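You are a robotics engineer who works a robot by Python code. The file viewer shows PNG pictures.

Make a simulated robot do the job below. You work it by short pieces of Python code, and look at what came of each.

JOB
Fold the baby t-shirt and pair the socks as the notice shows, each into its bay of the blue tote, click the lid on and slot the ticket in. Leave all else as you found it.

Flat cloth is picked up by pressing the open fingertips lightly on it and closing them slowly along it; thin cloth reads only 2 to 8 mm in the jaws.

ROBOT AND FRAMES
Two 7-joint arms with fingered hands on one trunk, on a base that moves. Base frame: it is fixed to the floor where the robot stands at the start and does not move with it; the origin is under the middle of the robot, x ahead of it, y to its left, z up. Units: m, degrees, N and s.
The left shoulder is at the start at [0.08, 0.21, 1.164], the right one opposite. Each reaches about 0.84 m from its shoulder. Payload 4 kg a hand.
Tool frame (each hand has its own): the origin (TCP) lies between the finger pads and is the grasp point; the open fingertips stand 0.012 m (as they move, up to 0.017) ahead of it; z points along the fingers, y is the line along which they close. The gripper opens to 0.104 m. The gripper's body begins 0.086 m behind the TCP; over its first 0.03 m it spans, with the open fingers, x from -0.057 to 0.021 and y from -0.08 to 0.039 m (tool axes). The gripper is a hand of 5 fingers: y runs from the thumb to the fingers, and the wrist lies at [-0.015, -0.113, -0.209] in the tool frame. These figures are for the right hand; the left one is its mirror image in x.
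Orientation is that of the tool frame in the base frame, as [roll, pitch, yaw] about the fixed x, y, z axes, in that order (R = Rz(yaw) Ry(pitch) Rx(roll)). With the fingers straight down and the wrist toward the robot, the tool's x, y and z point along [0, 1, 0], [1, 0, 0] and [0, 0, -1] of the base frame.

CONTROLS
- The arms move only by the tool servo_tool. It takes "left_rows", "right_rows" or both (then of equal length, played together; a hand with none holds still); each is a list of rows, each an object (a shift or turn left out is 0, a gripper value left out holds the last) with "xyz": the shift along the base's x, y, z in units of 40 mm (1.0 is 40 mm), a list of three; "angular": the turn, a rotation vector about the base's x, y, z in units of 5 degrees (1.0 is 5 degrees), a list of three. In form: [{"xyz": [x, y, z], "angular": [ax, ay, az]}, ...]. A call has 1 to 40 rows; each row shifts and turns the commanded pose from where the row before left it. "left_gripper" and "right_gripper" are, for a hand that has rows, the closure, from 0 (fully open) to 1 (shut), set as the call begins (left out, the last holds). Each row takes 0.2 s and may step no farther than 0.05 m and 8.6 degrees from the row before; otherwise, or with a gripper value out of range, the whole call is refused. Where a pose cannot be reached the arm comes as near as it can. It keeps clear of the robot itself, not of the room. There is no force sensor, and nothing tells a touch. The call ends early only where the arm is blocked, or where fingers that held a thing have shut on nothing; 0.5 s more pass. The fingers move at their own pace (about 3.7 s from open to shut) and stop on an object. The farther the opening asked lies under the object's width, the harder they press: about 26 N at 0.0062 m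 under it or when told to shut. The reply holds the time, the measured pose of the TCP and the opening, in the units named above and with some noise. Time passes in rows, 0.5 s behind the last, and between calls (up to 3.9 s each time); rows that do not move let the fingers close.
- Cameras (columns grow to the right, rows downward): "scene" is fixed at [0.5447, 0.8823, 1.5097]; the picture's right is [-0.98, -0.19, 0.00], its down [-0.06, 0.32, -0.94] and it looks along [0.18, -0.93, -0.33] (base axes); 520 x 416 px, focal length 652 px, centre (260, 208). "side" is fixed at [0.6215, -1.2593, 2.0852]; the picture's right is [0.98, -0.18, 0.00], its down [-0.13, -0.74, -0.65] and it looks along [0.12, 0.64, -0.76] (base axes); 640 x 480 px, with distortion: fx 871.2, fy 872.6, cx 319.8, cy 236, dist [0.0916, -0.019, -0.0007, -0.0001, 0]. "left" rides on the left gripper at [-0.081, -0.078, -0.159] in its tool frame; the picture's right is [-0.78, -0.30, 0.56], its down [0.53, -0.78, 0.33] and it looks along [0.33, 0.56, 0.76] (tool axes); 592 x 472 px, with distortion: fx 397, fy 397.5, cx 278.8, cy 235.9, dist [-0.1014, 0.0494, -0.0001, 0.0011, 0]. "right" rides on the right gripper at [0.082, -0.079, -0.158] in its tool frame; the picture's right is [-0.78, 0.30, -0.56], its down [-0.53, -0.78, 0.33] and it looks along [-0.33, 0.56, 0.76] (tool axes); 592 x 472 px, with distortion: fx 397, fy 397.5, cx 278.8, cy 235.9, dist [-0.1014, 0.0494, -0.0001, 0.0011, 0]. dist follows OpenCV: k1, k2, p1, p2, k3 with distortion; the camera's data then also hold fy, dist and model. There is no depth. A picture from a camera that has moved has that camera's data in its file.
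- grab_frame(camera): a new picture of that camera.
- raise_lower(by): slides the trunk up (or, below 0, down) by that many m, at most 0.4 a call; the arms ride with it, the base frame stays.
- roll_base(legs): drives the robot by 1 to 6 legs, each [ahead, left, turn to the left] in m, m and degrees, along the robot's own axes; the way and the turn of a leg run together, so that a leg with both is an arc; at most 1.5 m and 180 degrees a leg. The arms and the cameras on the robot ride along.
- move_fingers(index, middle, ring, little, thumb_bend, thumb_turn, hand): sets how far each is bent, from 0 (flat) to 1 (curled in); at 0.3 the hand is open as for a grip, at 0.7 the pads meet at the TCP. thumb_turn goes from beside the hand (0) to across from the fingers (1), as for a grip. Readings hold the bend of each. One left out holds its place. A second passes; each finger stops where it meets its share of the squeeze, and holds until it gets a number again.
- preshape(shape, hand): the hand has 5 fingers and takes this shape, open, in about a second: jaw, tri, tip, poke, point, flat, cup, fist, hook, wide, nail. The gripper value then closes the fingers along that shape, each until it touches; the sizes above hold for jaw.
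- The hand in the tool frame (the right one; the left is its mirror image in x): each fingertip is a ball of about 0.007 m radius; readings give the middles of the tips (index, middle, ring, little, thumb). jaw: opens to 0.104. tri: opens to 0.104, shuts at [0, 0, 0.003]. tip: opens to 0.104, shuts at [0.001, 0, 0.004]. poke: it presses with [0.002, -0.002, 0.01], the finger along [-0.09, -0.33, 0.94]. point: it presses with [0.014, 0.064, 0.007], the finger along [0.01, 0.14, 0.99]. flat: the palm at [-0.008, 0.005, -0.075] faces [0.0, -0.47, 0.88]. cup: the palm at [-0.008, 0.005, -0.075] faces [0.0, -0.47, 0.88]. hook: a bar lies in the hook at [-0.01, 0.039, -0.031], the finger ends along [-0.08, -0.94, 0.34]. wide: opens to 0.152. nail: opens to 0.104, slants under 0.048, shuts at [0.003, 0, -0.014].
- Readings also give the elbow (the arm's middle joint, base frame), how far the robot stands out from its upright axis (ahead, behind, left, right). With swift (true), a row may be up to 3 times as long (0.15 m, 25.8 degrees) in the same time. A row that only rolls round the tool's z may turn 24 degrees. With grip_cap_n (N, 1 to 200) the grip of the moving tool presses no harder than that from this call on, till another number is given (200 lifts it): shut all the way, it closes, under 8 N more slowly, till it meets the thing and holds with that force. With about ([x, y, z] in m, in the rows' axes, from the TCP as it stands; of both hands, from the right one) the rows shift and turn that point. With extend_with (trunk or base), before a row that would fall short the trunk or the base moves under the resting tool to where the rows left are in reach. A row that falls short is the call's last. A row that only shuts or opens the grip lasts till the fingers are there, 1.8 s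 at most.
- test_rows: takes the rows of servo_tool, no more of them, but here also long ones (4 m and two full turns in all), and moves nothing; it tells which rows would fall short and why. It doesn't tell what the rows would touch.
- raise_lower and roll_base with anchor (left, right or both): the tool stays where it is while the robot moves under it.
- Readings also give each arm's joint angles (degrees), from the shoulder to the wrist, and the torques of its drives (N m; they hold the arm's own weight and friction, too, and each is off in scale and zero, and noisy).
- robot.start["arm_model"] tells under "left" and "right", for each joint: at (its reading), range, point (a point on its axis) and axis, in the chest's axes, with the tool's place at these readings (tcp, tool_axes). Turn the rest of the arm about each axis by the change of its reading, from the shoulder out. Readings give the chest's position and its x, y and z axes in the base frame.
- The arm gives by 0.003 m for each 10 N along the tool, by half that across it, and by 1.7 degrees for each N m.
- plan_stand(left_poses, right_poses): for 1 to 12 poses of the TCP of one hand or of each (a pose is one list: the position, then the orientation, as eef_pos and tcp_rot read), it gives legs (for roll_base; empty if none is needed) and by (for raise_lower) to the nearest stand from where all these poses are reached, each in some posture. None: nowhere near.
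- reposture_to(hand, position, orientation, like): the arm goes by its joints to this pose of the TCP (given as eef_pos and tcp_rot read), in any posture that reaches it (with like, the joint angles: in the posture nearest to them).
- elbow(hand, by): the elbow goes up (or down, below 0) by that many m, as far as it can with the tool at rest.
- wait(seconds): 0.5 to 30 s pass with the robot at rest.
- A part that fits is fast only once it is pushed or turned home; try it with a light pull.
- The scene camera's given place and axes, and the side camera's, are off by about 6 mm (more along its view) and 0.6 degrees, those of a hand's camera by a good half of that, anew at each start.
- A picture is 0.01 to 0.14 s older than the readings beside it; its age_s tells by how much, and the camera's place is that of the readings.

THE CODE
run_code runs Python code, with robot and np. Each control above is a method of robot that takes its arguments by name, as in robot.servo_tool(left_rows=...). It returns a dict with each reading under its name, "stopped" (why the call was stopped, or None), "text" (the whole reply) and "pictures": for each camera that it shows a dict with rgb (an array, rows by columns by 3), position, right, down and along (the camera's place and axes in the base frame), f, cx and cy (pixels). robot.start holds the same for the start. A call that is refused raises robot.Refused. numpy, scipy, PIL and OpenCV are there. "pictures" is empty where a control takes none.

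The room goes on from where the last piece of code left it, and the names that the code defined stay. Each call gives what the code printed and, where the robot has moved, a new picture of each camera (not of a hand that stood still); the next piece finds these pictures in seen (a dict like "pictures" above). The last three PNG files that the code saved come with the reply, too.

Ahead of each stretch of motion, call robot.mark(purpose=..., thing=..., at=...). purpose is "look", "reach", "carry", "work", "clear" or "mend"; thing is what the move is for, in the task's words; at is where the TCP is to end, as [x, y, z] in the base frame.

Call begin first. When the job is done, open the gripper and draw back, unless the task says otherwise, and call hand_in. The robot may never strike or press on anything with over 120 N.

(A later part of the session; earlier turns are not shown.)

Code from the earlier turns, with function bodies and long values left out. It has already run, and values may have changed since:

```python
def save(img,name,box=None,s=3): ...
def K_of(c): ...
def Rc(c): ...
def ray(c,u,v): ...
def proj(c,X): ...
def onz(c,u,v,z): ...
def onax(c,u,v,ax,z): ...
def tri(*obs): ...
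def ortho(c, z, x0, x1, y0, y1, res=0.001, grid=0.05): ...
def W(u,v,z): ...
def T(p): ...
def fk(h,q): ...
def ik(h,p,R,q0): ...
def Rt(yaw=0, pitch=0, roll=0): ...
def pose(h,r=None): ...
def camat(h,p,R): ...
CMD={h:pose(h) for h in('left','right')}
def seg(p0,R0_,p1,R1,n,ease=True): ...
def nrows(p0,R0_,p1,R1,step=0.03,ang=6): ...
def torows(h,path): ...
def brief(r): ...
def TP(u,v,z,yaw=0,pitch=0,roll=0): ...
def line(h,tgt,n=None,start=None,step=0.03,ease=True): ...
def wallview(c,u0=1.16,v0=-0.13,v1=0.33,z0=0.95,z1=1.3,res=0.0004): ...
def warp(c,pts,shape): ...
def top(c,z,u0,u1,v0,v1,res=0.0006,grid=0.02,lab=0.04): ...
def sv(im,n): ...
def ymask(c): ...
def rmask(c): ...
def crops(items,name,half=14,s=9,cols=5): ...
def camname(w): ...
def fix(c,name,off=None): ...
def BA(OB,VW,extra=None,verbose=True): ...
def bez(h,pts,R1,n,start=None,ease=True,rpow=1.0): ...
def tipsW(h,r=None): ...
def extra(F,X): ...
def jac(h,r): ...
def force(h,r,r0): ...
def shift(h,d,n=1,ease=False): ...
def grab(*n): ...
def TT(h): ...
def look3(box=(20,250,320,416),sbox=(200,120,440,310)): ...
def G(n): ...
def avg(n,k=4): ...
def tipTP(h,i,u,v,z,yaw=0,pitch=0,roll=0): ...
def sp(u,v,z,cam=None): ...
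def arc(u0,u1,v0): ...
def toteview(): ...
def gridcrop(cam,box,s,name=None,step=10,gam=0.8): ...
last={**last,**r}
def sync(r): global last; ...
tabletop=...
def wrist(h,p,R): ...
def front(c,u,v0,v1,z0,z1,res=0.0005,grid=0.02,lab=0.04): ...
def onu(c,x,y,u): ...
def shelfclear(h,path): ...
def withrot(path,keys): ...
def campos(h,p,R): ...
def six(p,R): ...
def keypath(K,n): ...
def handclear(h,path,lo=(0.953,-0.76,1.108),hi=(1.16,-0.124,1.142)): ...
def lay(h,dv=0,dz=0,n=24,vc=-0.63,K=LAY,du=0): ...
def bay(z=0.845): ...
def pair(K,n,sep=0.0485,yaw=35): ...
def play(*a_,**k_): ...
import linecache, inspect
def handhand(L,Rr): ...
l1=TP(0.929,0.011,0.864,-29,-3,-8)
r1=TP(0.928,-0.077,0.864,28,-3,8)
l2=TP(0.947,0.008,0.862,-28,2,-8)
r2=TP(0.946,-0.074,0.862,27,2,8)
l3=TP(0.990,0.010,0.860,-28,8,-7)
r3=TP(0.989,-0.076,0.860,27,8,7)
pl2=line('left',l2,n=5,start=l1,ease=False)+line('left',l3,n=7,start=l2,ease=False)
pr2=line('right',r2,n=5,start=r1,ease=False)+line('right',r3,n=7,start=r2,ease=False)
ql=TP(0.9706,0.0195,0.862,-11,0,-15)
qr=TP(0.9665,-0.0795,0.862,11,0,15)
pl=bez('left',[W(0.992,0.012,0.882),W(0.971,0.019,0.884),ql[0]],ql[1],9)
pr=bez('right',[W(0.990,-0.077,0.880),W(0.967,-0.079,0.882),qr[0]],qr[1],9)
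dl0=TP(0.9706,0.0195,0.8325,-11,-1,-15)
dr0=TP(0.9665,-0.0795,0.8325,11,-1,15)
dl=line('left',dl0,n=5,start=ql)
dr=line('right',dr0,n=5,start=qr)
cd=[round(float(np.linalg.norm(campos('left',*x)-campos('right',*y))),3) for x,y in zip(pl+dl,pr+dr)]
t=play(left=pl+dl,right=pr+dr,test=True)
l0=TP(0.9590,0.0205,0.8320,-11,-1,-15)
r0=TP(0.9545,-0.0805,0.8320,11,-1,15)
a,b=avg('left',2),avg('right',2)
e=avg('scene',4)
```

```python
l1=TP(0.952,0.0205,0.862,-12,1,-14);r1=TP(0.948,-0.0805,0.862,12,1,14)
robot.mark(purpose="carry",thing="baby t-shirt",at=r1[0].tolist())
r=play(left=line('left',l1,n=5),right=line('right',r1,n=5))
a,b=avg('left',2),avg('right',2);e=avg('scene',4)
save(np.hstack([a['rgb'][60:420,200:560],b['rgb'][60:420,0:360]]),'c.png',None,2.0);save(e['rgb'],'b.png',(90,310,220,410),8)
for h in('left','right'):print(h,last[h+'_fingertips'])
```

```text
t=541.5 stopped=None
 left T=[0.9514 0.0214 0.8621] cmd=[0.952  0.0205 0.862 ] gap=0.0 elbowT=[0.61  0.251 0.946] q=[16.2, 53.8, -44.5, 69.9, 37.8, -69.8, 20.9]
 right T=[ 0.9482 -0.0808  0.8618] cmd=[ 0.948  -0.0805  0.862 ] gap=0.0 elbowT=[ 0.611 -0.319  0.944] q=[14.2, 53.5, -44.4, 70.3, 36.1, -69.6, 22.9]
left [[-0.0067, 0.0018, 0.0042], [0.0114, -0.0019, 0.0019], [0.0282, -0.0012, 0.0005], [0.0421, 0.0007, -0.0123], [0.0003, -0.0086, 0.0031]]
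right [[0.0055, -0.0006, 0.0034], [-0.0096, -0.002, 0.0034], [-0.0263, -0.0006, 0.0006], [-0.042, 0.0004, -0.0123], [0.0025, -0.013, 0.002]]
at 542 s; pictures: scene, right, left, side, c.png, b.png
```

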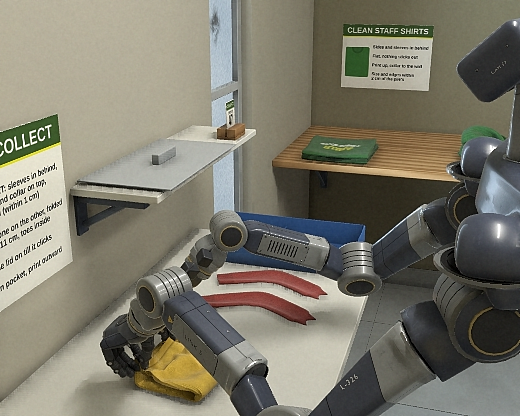

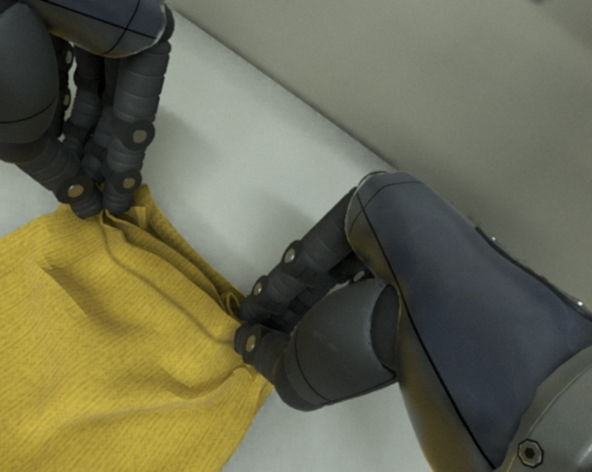

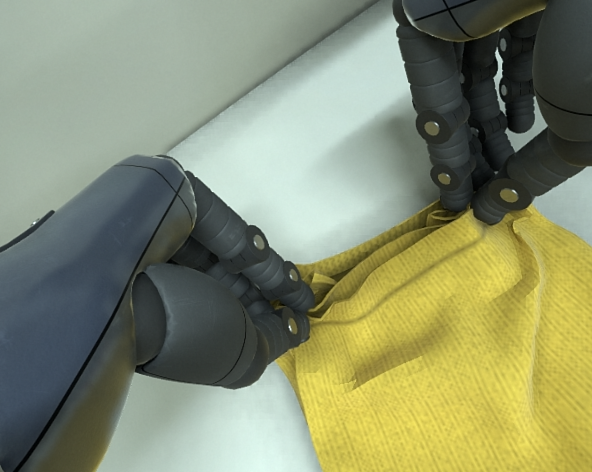

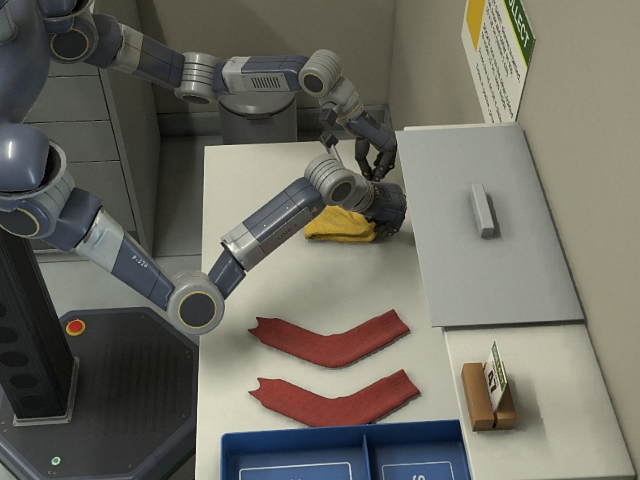

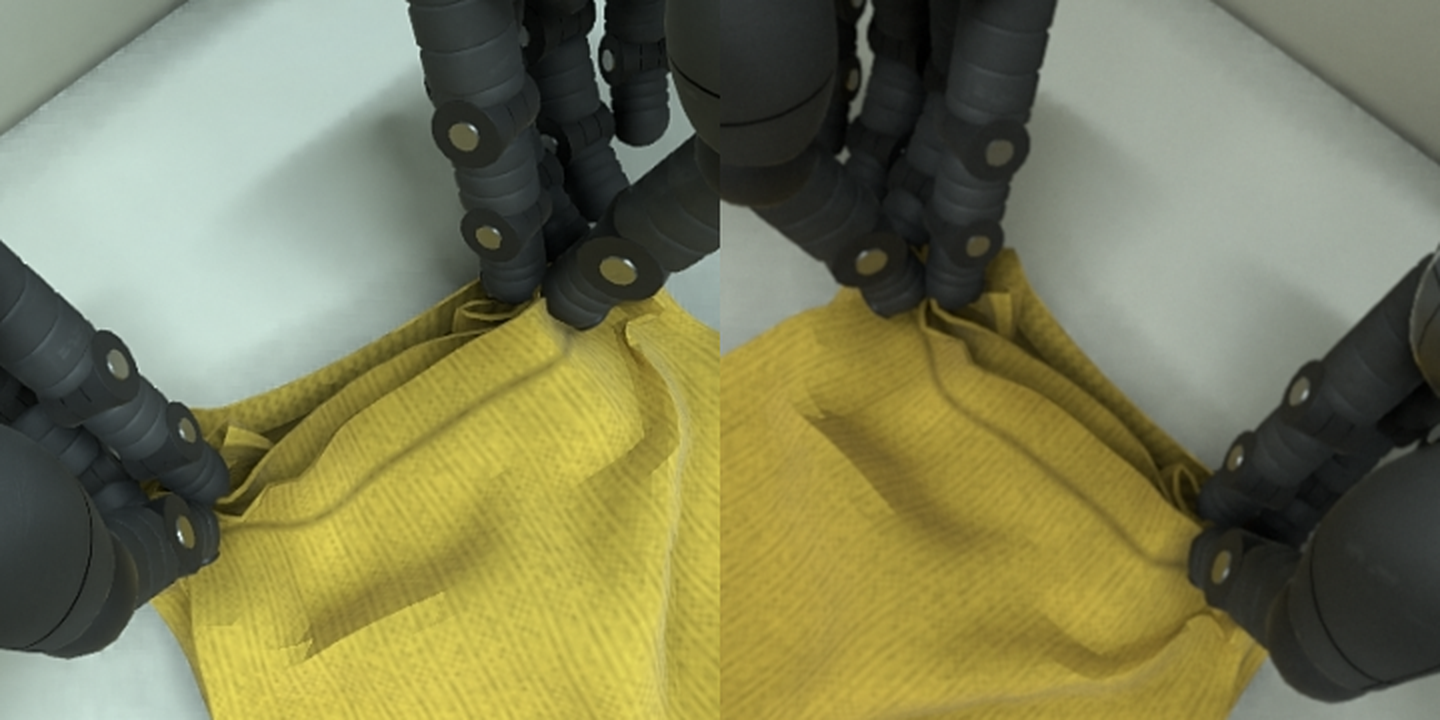

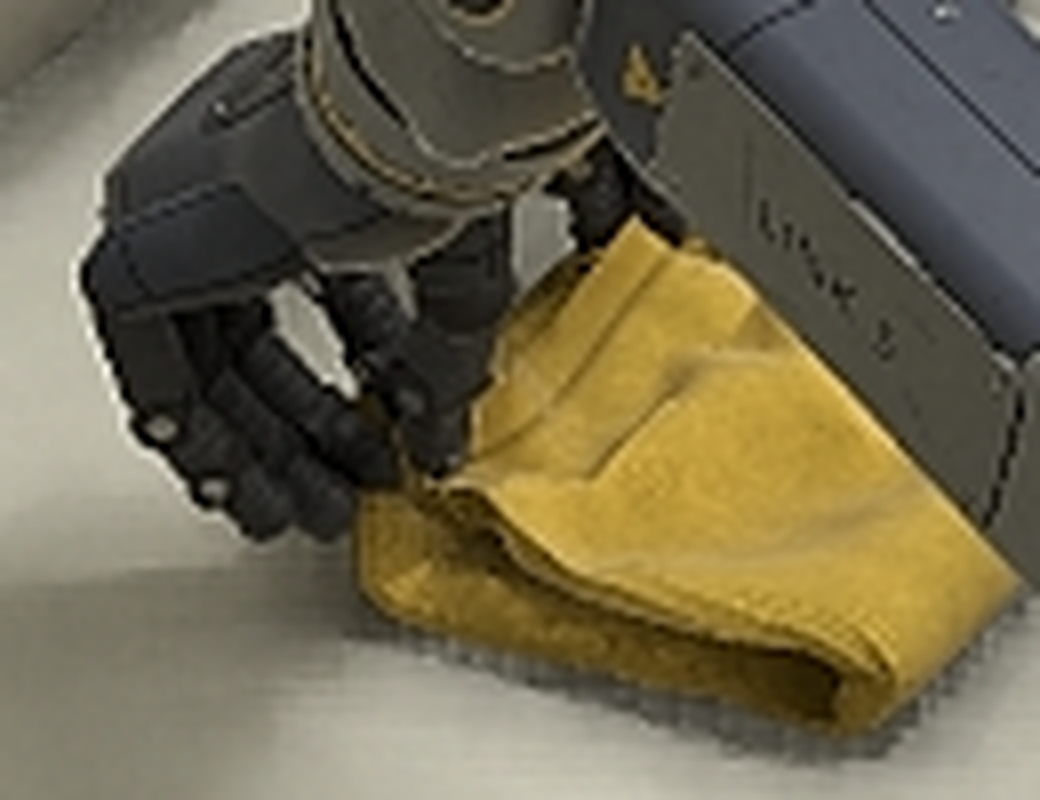

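```python
gl=TP(0.835,0.0195,1.02,-28,6,-5);gr=TP(0.835,-0.0795,1.02,28,6,5)
pl=bez('left',[W(0.935,0.0205,0.92),W(0.865,0.020,0.97),gl[0]],gl[1],16)
pr=bez('right',[W(0.932,-0.0805,0.92),W(0.865,-0.080,0.97),gr[0]],gr[1],16)
cd=[round(float(np.linalg.norm(campos('left',*x)-campos('right',*y))),3) for x,y in zip(pl,pr)]
print(handclear('right',pr),handhand(pl,pr),min(cd),[round(float(np.hypot(*(T(p)[[0,2]]-[0.812,0.83]))),3) for p,R in pl])
t=play(left=pl,right=pr,test=True)
if 'every row is in reach' in t['text'] and handclear('right',pr)>0.01 and min(cd)>0.048:
    robot.mark(purpose="carry",thing="baby t-shirt",at=gr[0].tolist())
    r=play(left=pl,right=pr)
    a,b=avg('left',2),avg('right',2);e=avg('scene',4);d=avg('side',4)
    save(e['rgb'],'b.png',(130,250,290,410),6);save(d['rgb'],'a.png',(260,120,400,260),6)
    sv(np.hstack([front(a,0.825,-0.15,0.09,0.82,1.06,0.0004),front(b,0.825,-0.15,0.09,0.82,1.06,0.0004)]),'c.png')
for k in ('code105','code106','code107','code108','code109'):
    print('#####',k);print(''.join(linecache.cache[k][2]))
```

```text
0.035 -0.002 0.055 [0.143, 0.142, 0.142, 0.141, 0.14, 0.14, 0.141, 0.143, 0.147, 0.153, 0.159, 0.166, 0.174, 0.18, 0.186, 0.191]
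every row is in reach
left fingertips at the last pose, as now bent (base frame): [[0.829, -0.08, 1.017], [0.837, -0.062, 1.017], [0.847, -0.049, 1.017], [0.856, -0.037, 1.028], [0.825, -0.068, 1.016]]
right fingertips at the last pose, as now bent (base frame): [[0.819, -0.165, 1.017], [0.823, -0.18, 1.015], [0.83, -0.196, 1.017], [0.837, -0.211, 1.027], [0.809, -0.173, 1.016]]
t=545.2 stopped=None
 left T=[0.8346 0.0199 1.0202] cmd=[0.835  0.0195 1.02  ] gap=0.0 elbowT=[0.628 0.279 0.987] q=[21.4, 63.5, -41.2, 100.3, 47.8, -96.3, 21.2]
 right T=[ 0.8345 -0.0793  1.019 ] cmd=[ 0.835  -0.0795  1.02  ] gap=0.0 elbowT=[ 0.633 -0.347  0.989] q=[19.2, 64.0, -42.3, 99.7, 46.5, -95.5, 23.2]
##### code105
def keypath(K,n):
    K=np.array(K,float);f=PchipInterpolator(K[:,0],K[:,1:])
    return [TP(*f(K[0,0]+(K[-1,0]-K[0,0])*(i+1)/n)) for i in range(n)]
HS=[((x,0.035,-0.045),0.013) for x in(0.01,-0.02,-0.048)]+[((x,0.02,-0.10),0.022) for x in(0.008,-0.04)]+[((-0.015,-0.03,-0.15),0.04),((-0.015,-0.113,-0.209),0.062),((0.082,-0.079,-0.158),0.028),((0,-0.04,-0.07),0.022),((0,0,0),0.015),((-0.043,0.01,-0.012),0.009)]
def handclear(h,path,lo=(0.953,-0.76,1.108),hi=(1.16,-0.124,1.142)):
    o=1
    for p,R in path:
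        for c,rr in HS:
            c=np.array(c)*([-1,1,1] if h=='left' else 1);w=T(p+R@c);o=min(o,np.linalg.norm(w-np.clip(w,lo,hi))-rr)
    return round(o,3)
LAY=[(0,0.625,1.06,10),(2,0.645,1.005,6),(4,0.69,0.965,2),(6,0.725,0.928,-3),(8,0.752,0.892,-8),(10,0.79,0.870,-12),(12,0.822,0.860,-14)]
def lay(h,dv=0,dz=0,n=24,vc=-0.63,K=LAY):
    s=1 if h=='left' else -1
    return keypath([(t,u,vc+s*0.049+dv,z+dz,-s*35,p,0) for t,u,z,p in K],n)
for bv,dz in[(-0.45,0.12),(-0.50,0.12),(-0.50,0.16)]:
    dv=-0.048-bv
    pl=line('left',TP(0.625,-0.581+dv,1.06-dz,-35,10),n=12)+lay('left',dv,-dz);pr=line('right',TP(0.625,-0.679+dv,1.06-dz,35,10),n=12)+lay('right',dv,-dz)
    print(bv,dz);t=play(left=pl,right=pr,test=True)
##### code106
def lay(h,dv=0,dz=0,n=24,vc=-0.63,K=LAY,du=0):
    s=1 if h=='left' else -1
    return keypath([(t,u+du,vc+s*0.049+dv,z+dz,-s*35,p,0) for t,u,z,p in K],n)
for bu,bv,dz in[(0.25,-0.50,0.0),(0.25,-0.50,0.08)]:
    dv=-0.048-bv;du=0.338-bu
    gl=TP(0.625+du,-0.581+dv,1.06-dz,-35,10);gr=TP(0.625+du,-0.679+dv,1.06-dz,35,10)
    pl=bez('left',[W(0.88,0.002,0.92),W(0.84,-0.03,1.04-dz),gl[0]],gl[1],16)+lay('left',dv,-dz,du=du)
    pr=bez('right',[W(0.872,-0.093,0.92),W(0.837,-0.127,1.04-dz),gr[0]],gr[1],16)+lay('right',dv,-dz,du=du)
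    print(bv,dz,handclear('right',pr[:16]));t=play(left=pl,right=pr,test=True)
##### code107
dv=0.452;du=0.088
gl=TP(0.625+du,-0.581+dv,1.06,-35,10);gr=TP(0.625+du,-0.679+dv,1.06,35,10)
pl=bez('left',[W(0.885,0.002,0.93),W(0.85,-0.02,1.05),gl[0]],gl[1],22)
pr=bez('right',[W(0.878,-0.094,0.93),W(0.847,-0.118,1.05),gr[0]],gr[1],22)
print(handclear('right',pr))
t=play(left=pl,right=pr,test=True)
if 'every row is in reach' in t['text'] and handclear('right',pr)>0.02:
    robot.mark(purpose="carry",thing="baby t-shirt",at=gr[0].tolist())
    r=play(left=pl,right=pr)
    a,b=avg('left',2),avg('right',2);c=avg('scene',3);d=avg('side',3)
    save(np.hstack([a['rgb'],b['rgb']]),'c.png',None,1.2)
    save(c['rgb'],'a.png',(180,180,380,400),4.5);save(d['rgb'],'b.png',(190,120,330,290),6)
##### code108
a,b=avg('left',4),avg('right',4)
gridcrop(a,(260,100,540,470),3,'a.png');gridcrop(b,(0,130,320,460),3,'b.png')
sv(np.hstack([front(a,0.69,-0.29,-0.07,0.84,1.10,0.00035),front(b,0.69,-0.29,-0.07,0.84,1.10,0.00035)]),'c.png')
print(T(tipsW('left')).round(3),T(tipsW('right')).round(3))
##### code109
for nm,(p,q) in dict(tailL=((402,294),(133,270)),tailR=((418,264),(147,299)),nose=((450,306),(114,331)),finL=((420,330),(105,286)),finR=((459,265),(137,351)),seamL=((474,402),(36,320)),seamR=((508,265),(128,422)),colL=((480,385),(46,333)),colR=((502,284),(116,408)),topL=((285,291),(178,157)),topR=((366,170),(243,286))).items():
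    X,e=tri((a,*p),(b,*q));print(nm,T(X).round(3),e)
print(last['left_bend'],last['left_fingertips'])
at 547 s; pictures: scene, right, left, side, b.png, a.png, c.png
```

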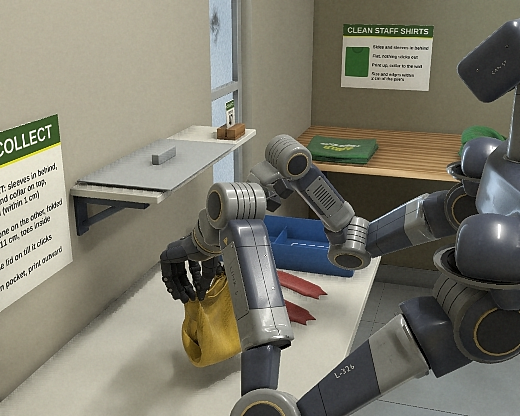

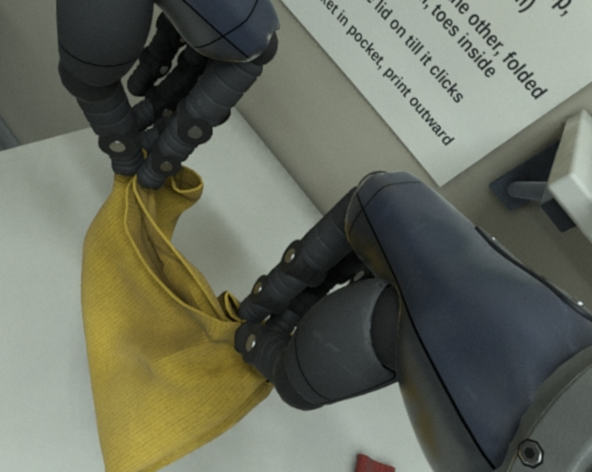

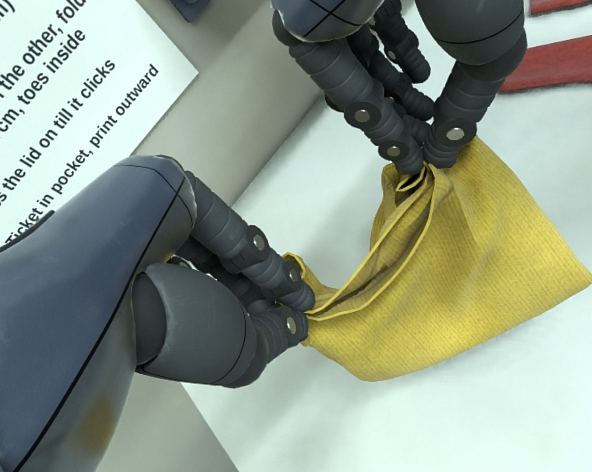

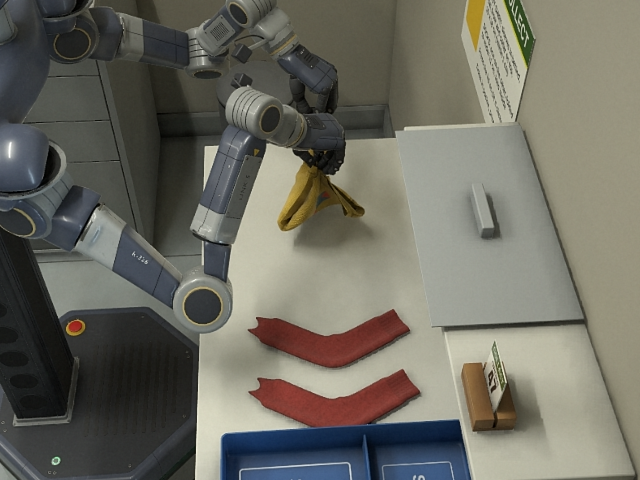

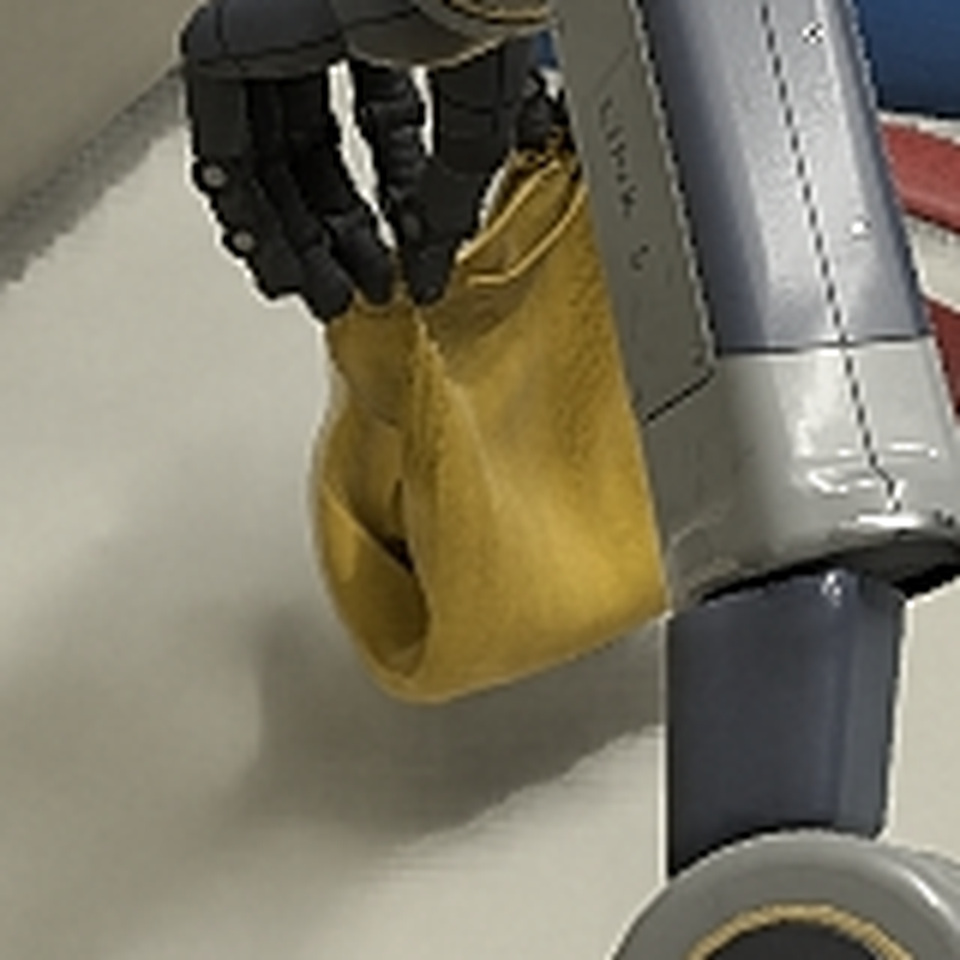

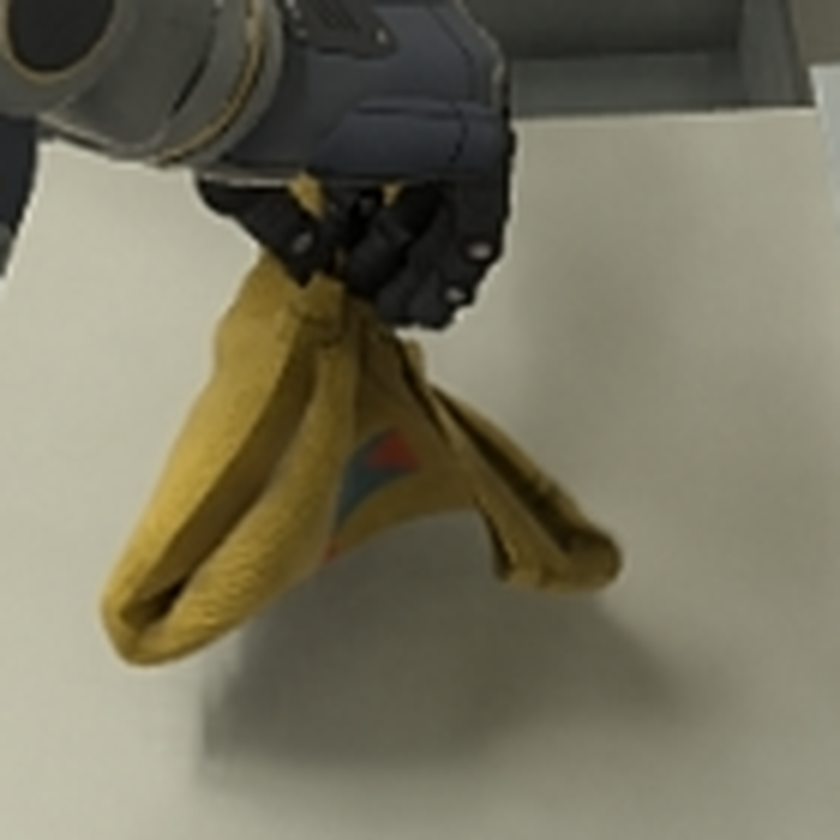

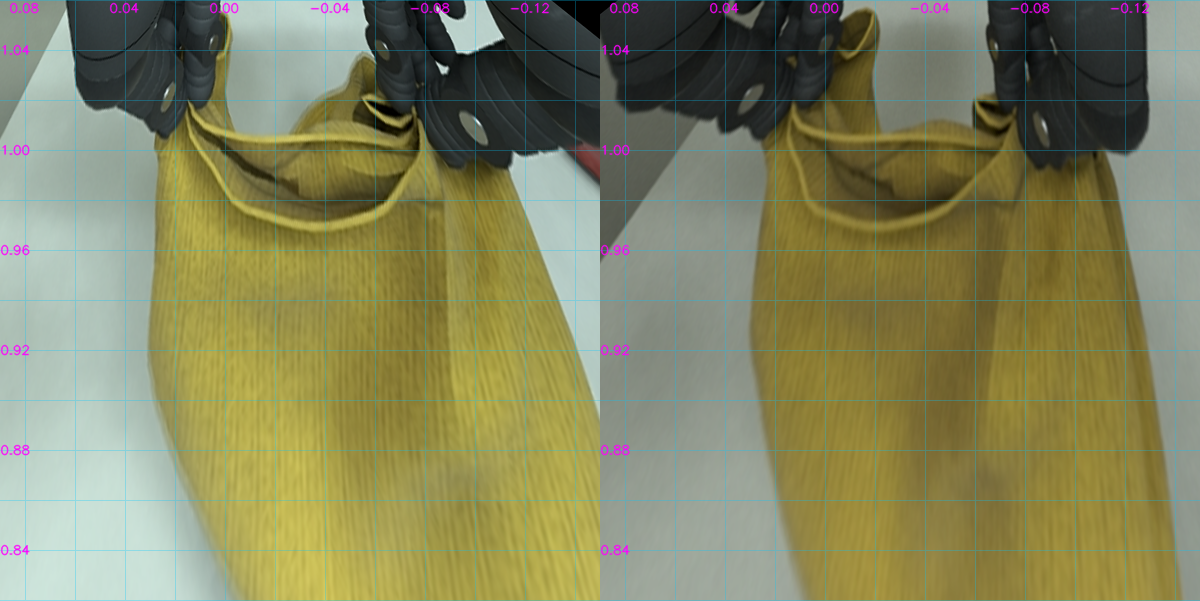

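```python
a,b=avg('left',3),avg('right',3);e=avg('scene',6);d=avg('side',6)
gridcrop(e,(170,270,260,380),8,'b.png',step=5);gridcrop(d,(265,155,375,240),9,'a.png',step=5)
save(np.hstack([a['rgb'][100:420,250:592],b['rgb'][140:460,40:382]]),'c.png',None,2.0)
def back(c,P): return np.round(proj(c,W(*P)),1)
for P in((0.835,0.045,0.875),(0.835,-0.105,0.875),(0.835,0.02,1.02),(0.835,-0.08,1.02)):print(P,[back(c,P).tolist() for c in(a,b,d,e)])
```

```text
(0.835, 0.045, 0.875) [[[360.1, 397.2]], [[77.5, 245.5]], [[314.3, 168.3]], [[194.2, 373.7]]]
(0.835, -0.105, 0.875) [[[479.1, 238.8]], [[193.2, 400.0]], [[319.5, 225.0]], [[224.1, 331.4]]]
(0.835, 0.02, 1.02) [[[283.0, 308.5]], [[144.3, 156.4]], [[315.2, 121.1]], [[197.0, 291.3]]]
(0.835, -0.08, 1.02) [[[410.6, 144.5]], [[266.1, 313.5]], [[318.9, 159.2]], [[217.9, 267.7]]]
at 548 s; pictures: b.png, a.png, c.png
```

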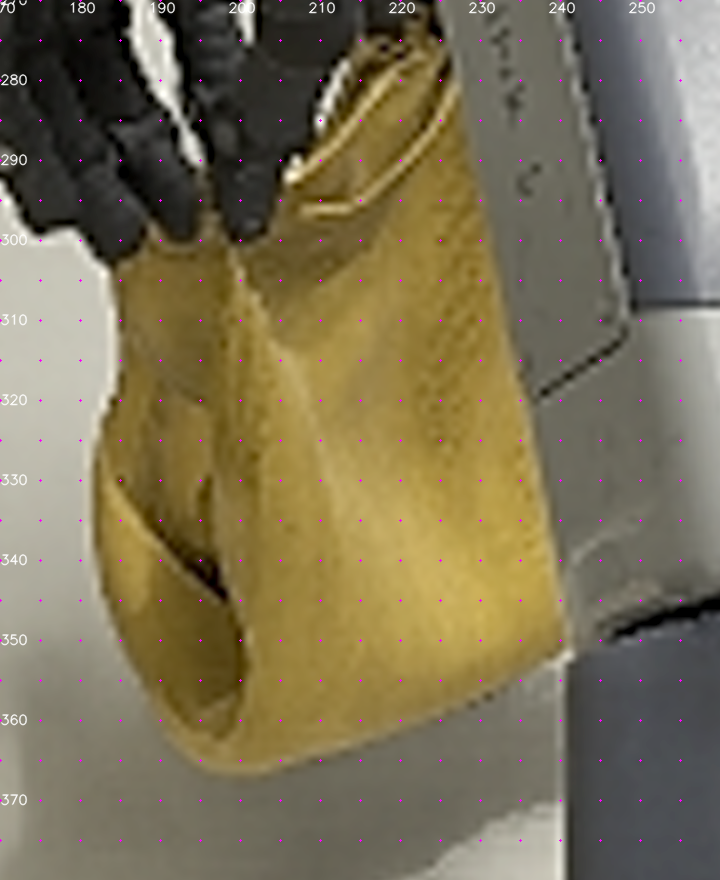

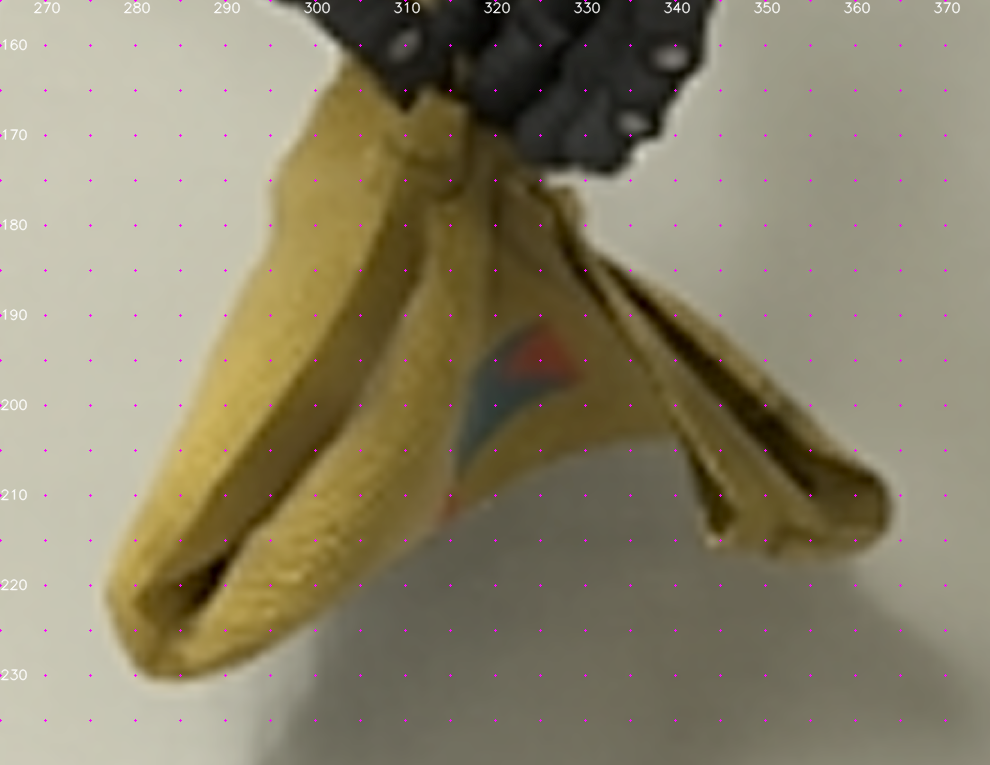

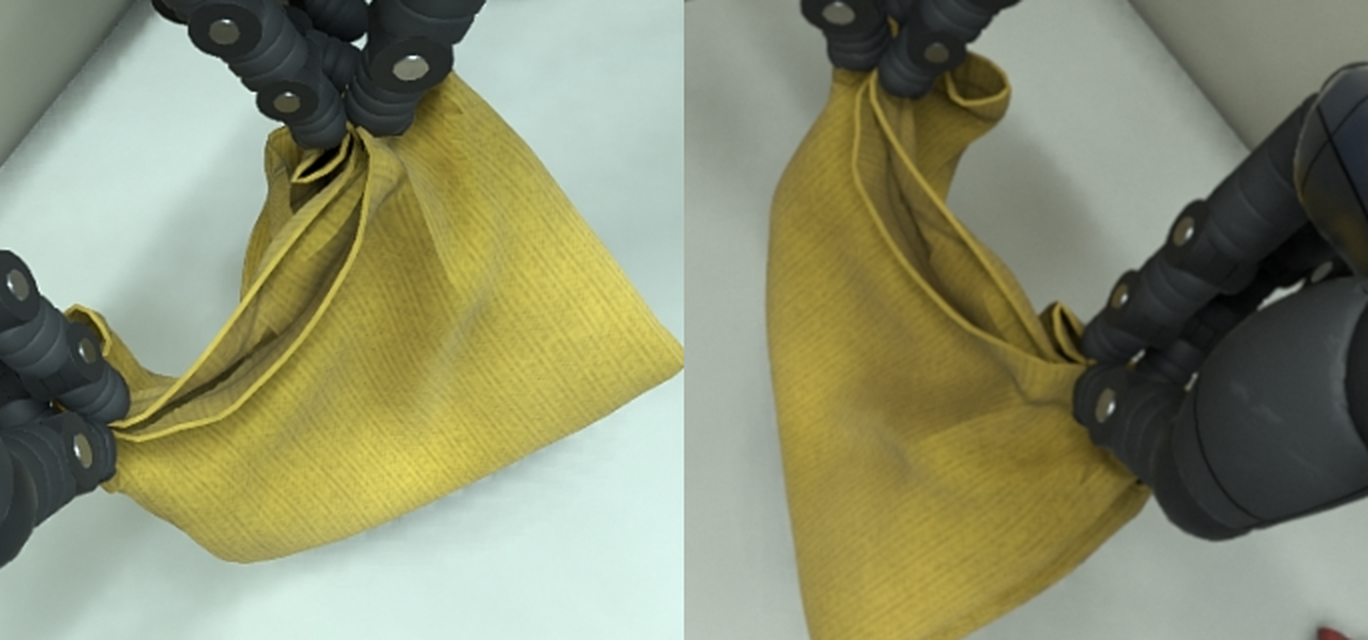

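```python
for z in (0.86,0.88,0.90,0.92,0.94):
    X=onz(d,361,212,z);Y=onz(d,283,229,z);Q=onz(d,345,214,z)
    print(z,T(X).round(3),back(a,T(X)).tolist(),back(e,T(X)).tolist(),'|',T(Y).round(3),back(a,T(Y)).tolist(),'|',T(Q).round(3),back(a,T(Q)).tolist())
X,res=tri((e,198,365),(a,365,378));print(T(X).round(3),res)
gridcrop(a,(340,130,460,290),7,'a.png');gridcrop(b,(130,140,280,330),6,'b.png')
```

```text
0.86 [ 0.917 -0.063  0.86 ] [[372.7, 243.1]] [[176.2, 342.4]] | [ 0.767 -0.097  0.86 ] [[565.5, 300.0]] | [ 0.886 -0.067  0.86 ] [[401.7, 255.8]]
0.88 [ 0.915 -0.082  0.88 ] [[379.9, 218.0]] [[180.9, 328.8]] | [ 0.767 -0.115  0.88 ] [[582.2, 268.2]] | [ 0.884 -0.085  0.88 ] [[410.1, 229.6]]
0.9 [ 0.912 -0.1    0.9  ] [[387.6, 190.7]] [[185.5, 315.4]] | [ 0.767 -0.133  0.9  ] [[600.7, 232.9]] | [ 0.882 -0.103  0.9  ] [[419.2, 200.9]]
0.92 [ 0.91  -0.118  0.92 ] [[396.0, 160.9]] [[190.1, 302.1]] | [ 0.766 -0.151  0.92 ] [[621.5, 193.4]] | [ 0.88  -0.121  0.92 ] [[429.0, 169.5]]
0.94 [ 0.907 -0.137  0.94 ] [[405.0, 128.4]] [[194.6, 289.1]] | [ 0.766 -0.168  0.94 ] [[645.3, 148.8]] | [ 0.878 -0.14   0.94 ] [[439.6, 135.2]]
[0.835 0.031 0.884] [0.0019, 0.0019]
at 548 s; pictures: a.png, b.png
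```

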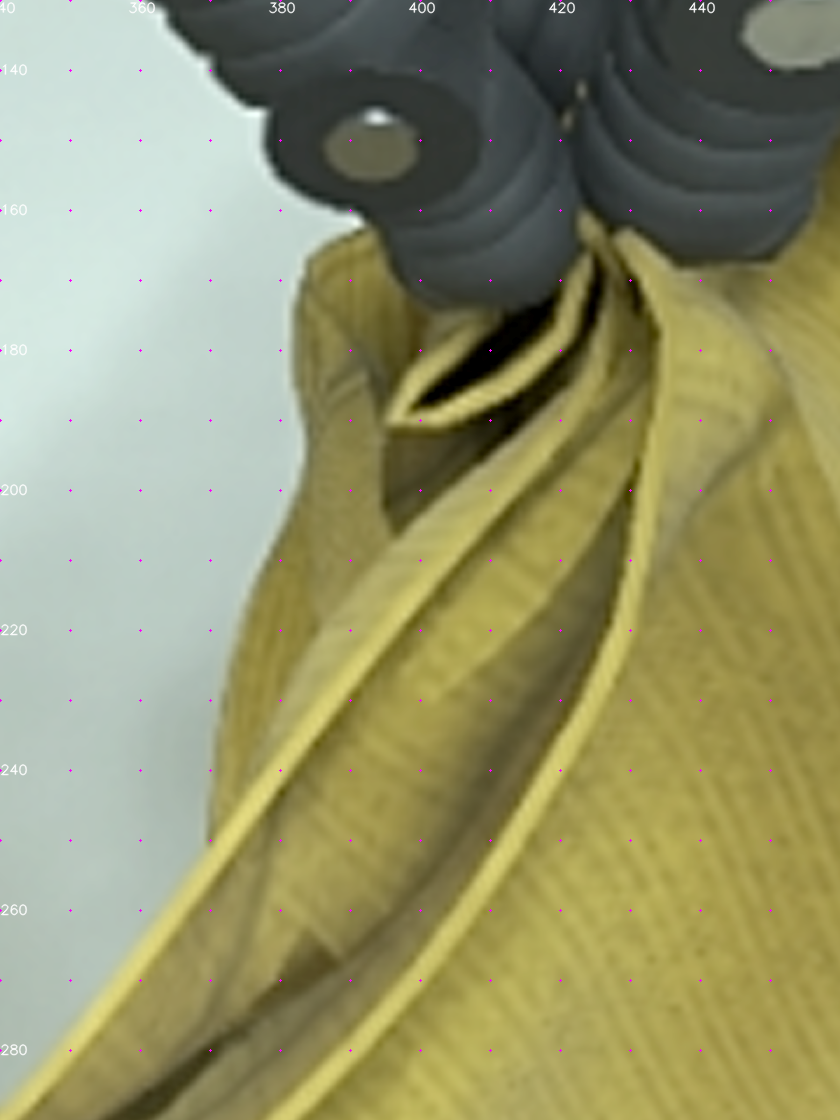

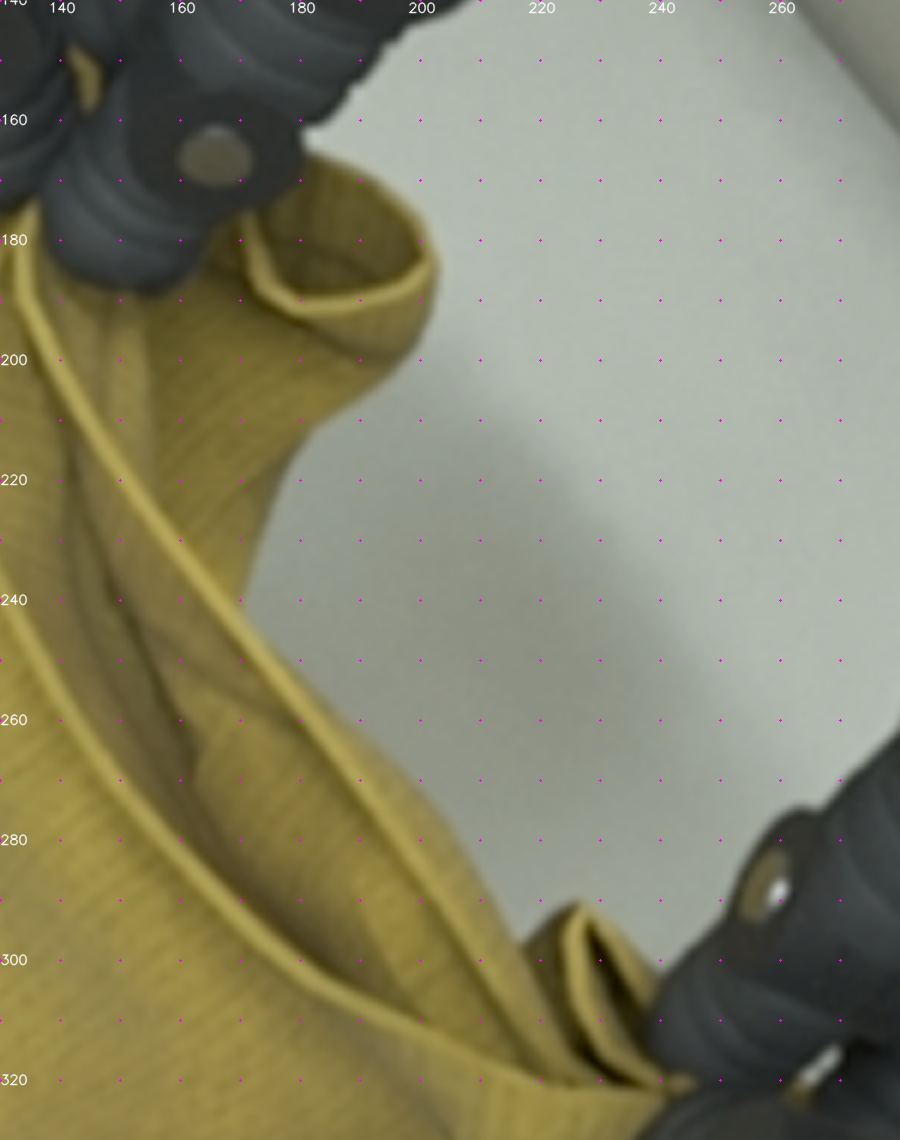

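```python
K=[(0,0.835,1.02,28,6,5),(3,0.842,0.978,24,5,8),(7,0.80,0.928,20,5,11),(11,0.742,0.878,16,6,13),(15,0.695,0.853,14,8,14)]
pl=keypath([(t,u,0.0205,z,-y,p,-ro) for t,u,z,y,p,ro in K],18);pr=keypath([(t,u,-0.0805,z,y,p,ro) for t,u,z,y,p,ro in K],18)
cd=[round(float(np.linalg.norm(campos('left',*x)-campos('right',*y))),3) for x,y in zip(pl,pr)]
print(handclear('right',pr),handhand(pl,pr),min(cd));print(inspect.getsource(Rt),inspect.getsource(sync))
t=play(left=pl,right=pr,test=True)
if 'every row is in reach' in t['text'] and handclear('right',pr)>0.01 and min(cd)>0.048:
    robot.mark(purpose="mend",thing="baby t-shirt",at=pr[-1][0].tolist())
    r=play(left=pl,right=pr)
    a,b,d=tabletop(0.835)
```

```text
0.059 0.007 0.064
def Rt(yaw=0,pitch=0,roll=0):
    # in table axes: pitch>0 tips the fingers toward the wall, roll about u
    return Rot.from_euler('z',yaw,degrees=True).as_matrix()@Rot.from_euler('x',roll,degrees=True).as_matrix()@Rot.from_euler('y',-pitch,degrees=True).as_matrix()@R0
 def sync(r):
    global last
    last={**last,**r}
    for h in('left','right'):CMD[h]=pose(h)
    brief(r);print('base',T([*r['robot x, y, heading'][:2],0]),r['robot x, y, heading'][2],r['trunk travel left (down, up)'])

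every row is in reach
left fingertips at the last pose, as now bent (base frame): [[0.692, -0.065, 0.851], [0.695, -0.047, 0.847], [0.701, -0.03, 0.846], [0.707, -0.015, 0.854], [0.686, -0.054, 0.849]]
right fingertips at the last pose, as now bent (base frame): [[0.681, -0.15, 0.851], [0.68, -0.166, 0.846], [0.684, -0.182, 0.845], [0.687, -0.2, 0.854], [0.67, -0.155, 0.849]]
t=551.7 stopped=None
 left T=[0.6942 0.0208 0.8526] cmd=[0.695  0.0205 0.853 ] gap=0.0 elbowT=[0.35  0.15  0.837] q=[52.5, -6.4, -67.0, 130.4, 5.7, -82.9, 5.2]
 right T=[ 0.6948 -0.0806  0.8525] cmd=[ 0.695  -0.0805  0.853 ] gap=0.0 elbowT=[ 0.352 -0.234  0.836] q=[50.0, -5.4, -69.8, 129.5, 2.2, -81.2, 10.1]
at 552 s; pictures: scene, right, left, side, c.png, a.png, b.png
```

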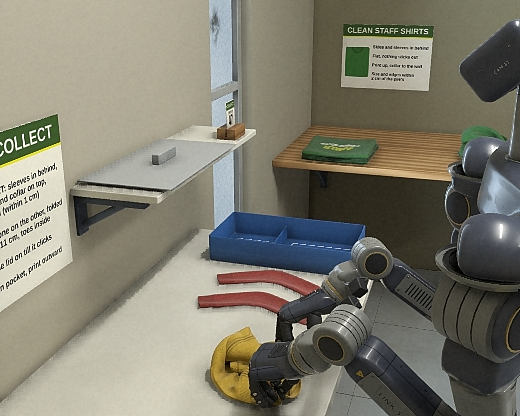

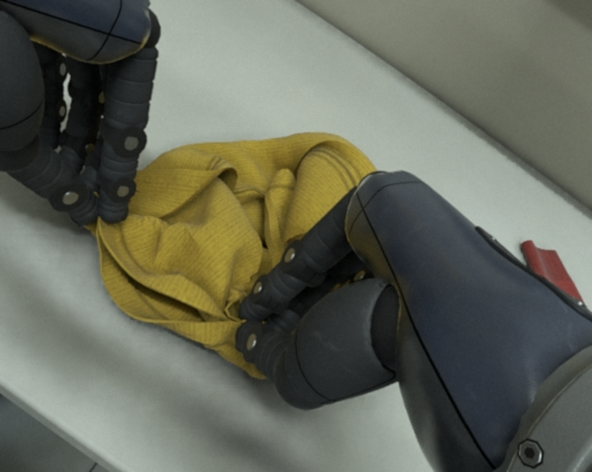

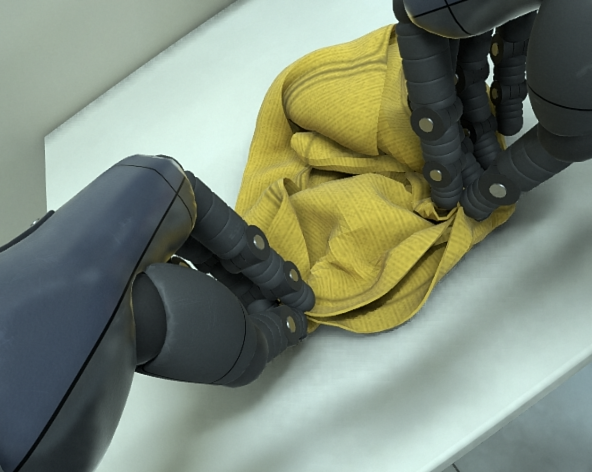

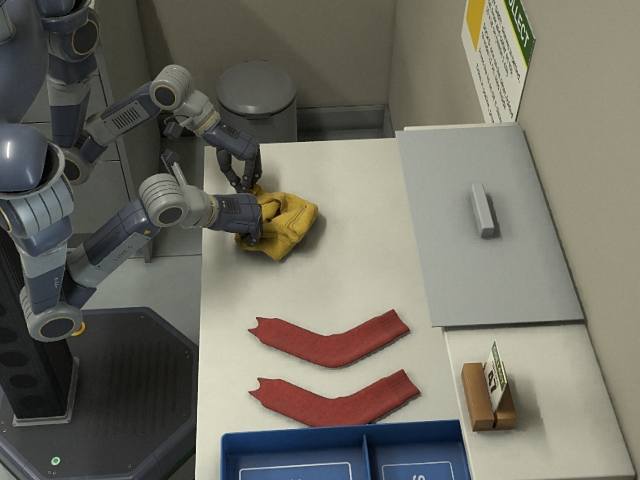

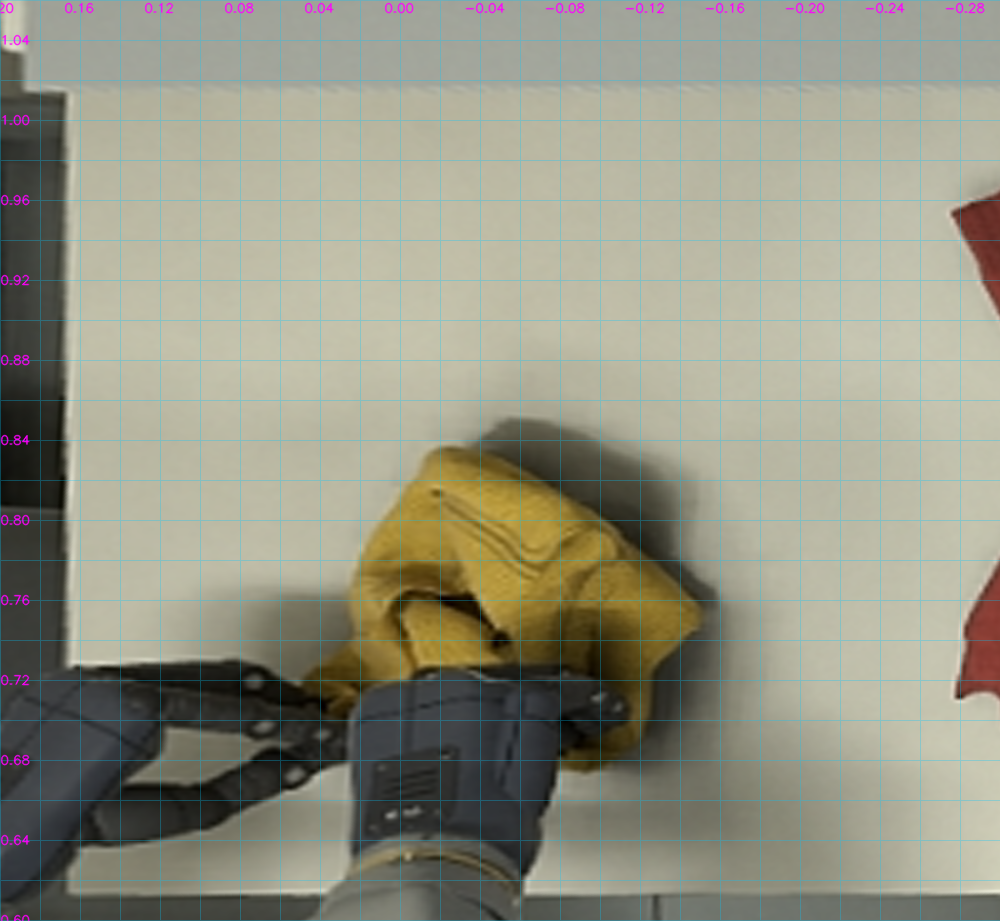

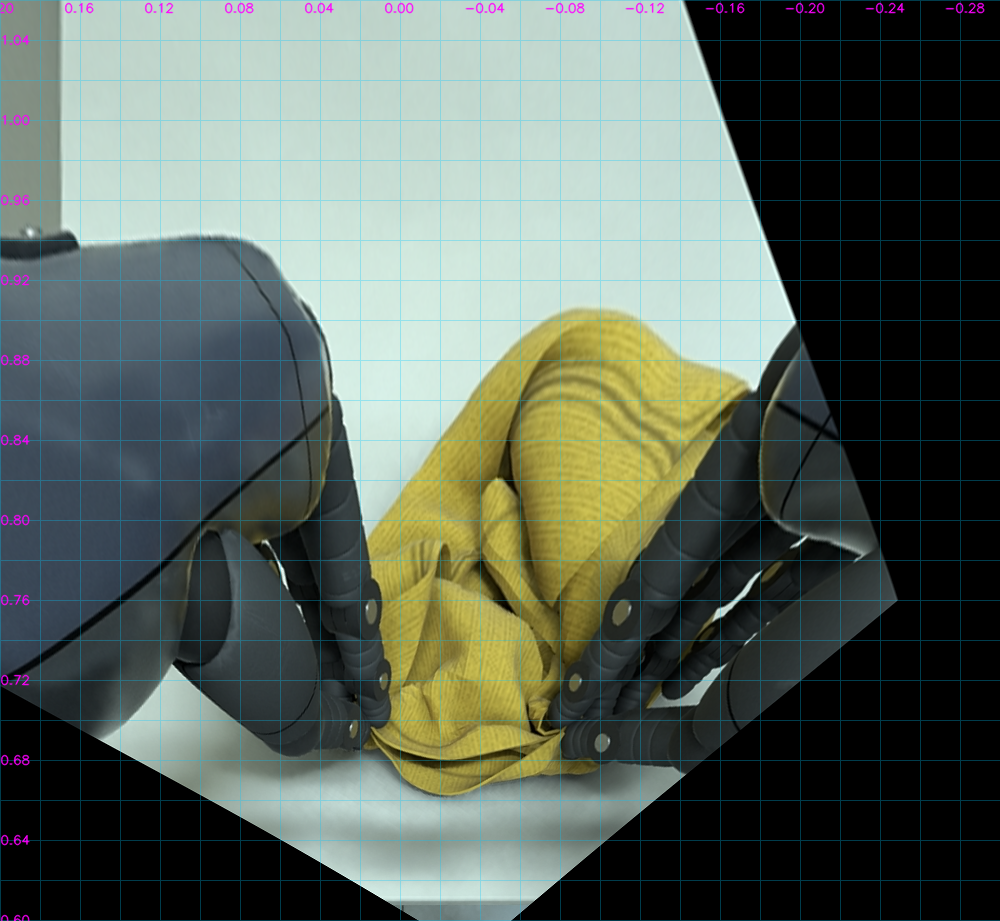

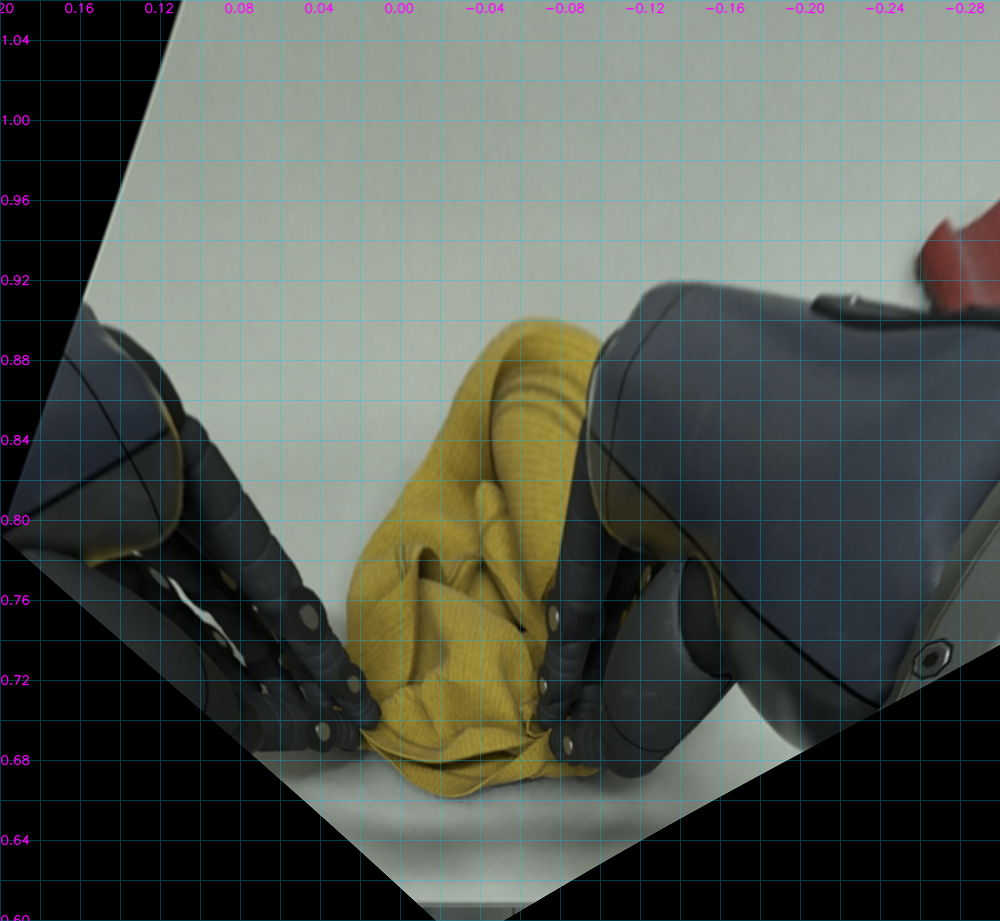

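```python
print(last['right_bend'],last['right_fingertips'])
robot.mark(purpose="mend",thing="baby t-shirt",at=CMD['right'][0].tolist())
r=robot.move_fingers(middle=0.5,ring=0.5,hand='right');last={**last,**r}
print(r['stopped'],r['right_bend'],r['right_fingertips'])
a,b=avg('left',2),avg('right',2);d=avg('side',4)
save(np.hstack([a['rgb'][0:400,200:560],b['rgb'][60:460,0:400]]),'c.png',None,2.0);save(d['rgb'],'b.png',(210,160,340,280),8)
```

```text
[0.71, 0.72, 0.72, 0.72, 0.64, 1.0] [[0.0055, -0.0006, 0.0034], [-0.0101, -0.002, 0.0027], [-0.0263, -0.0006, 0.0006], [-0.042, 0.0004, -0.0123], [0.002, -0.0116, 0.0008]]
None [0.73, 0.57, 0.56, 0.72, 0.69, 1.0] [[0.0058, -0.0056, 0.0019], [-0.0107, 0.0236, 0.0039], [-0.0266, 0.0259, 0.0], [-0.042, 0.0004, -0.0123], [-0.0043, 0.0059, -0.0057]]
at 554 s; pictures: scene, side, c.png, b.png
```

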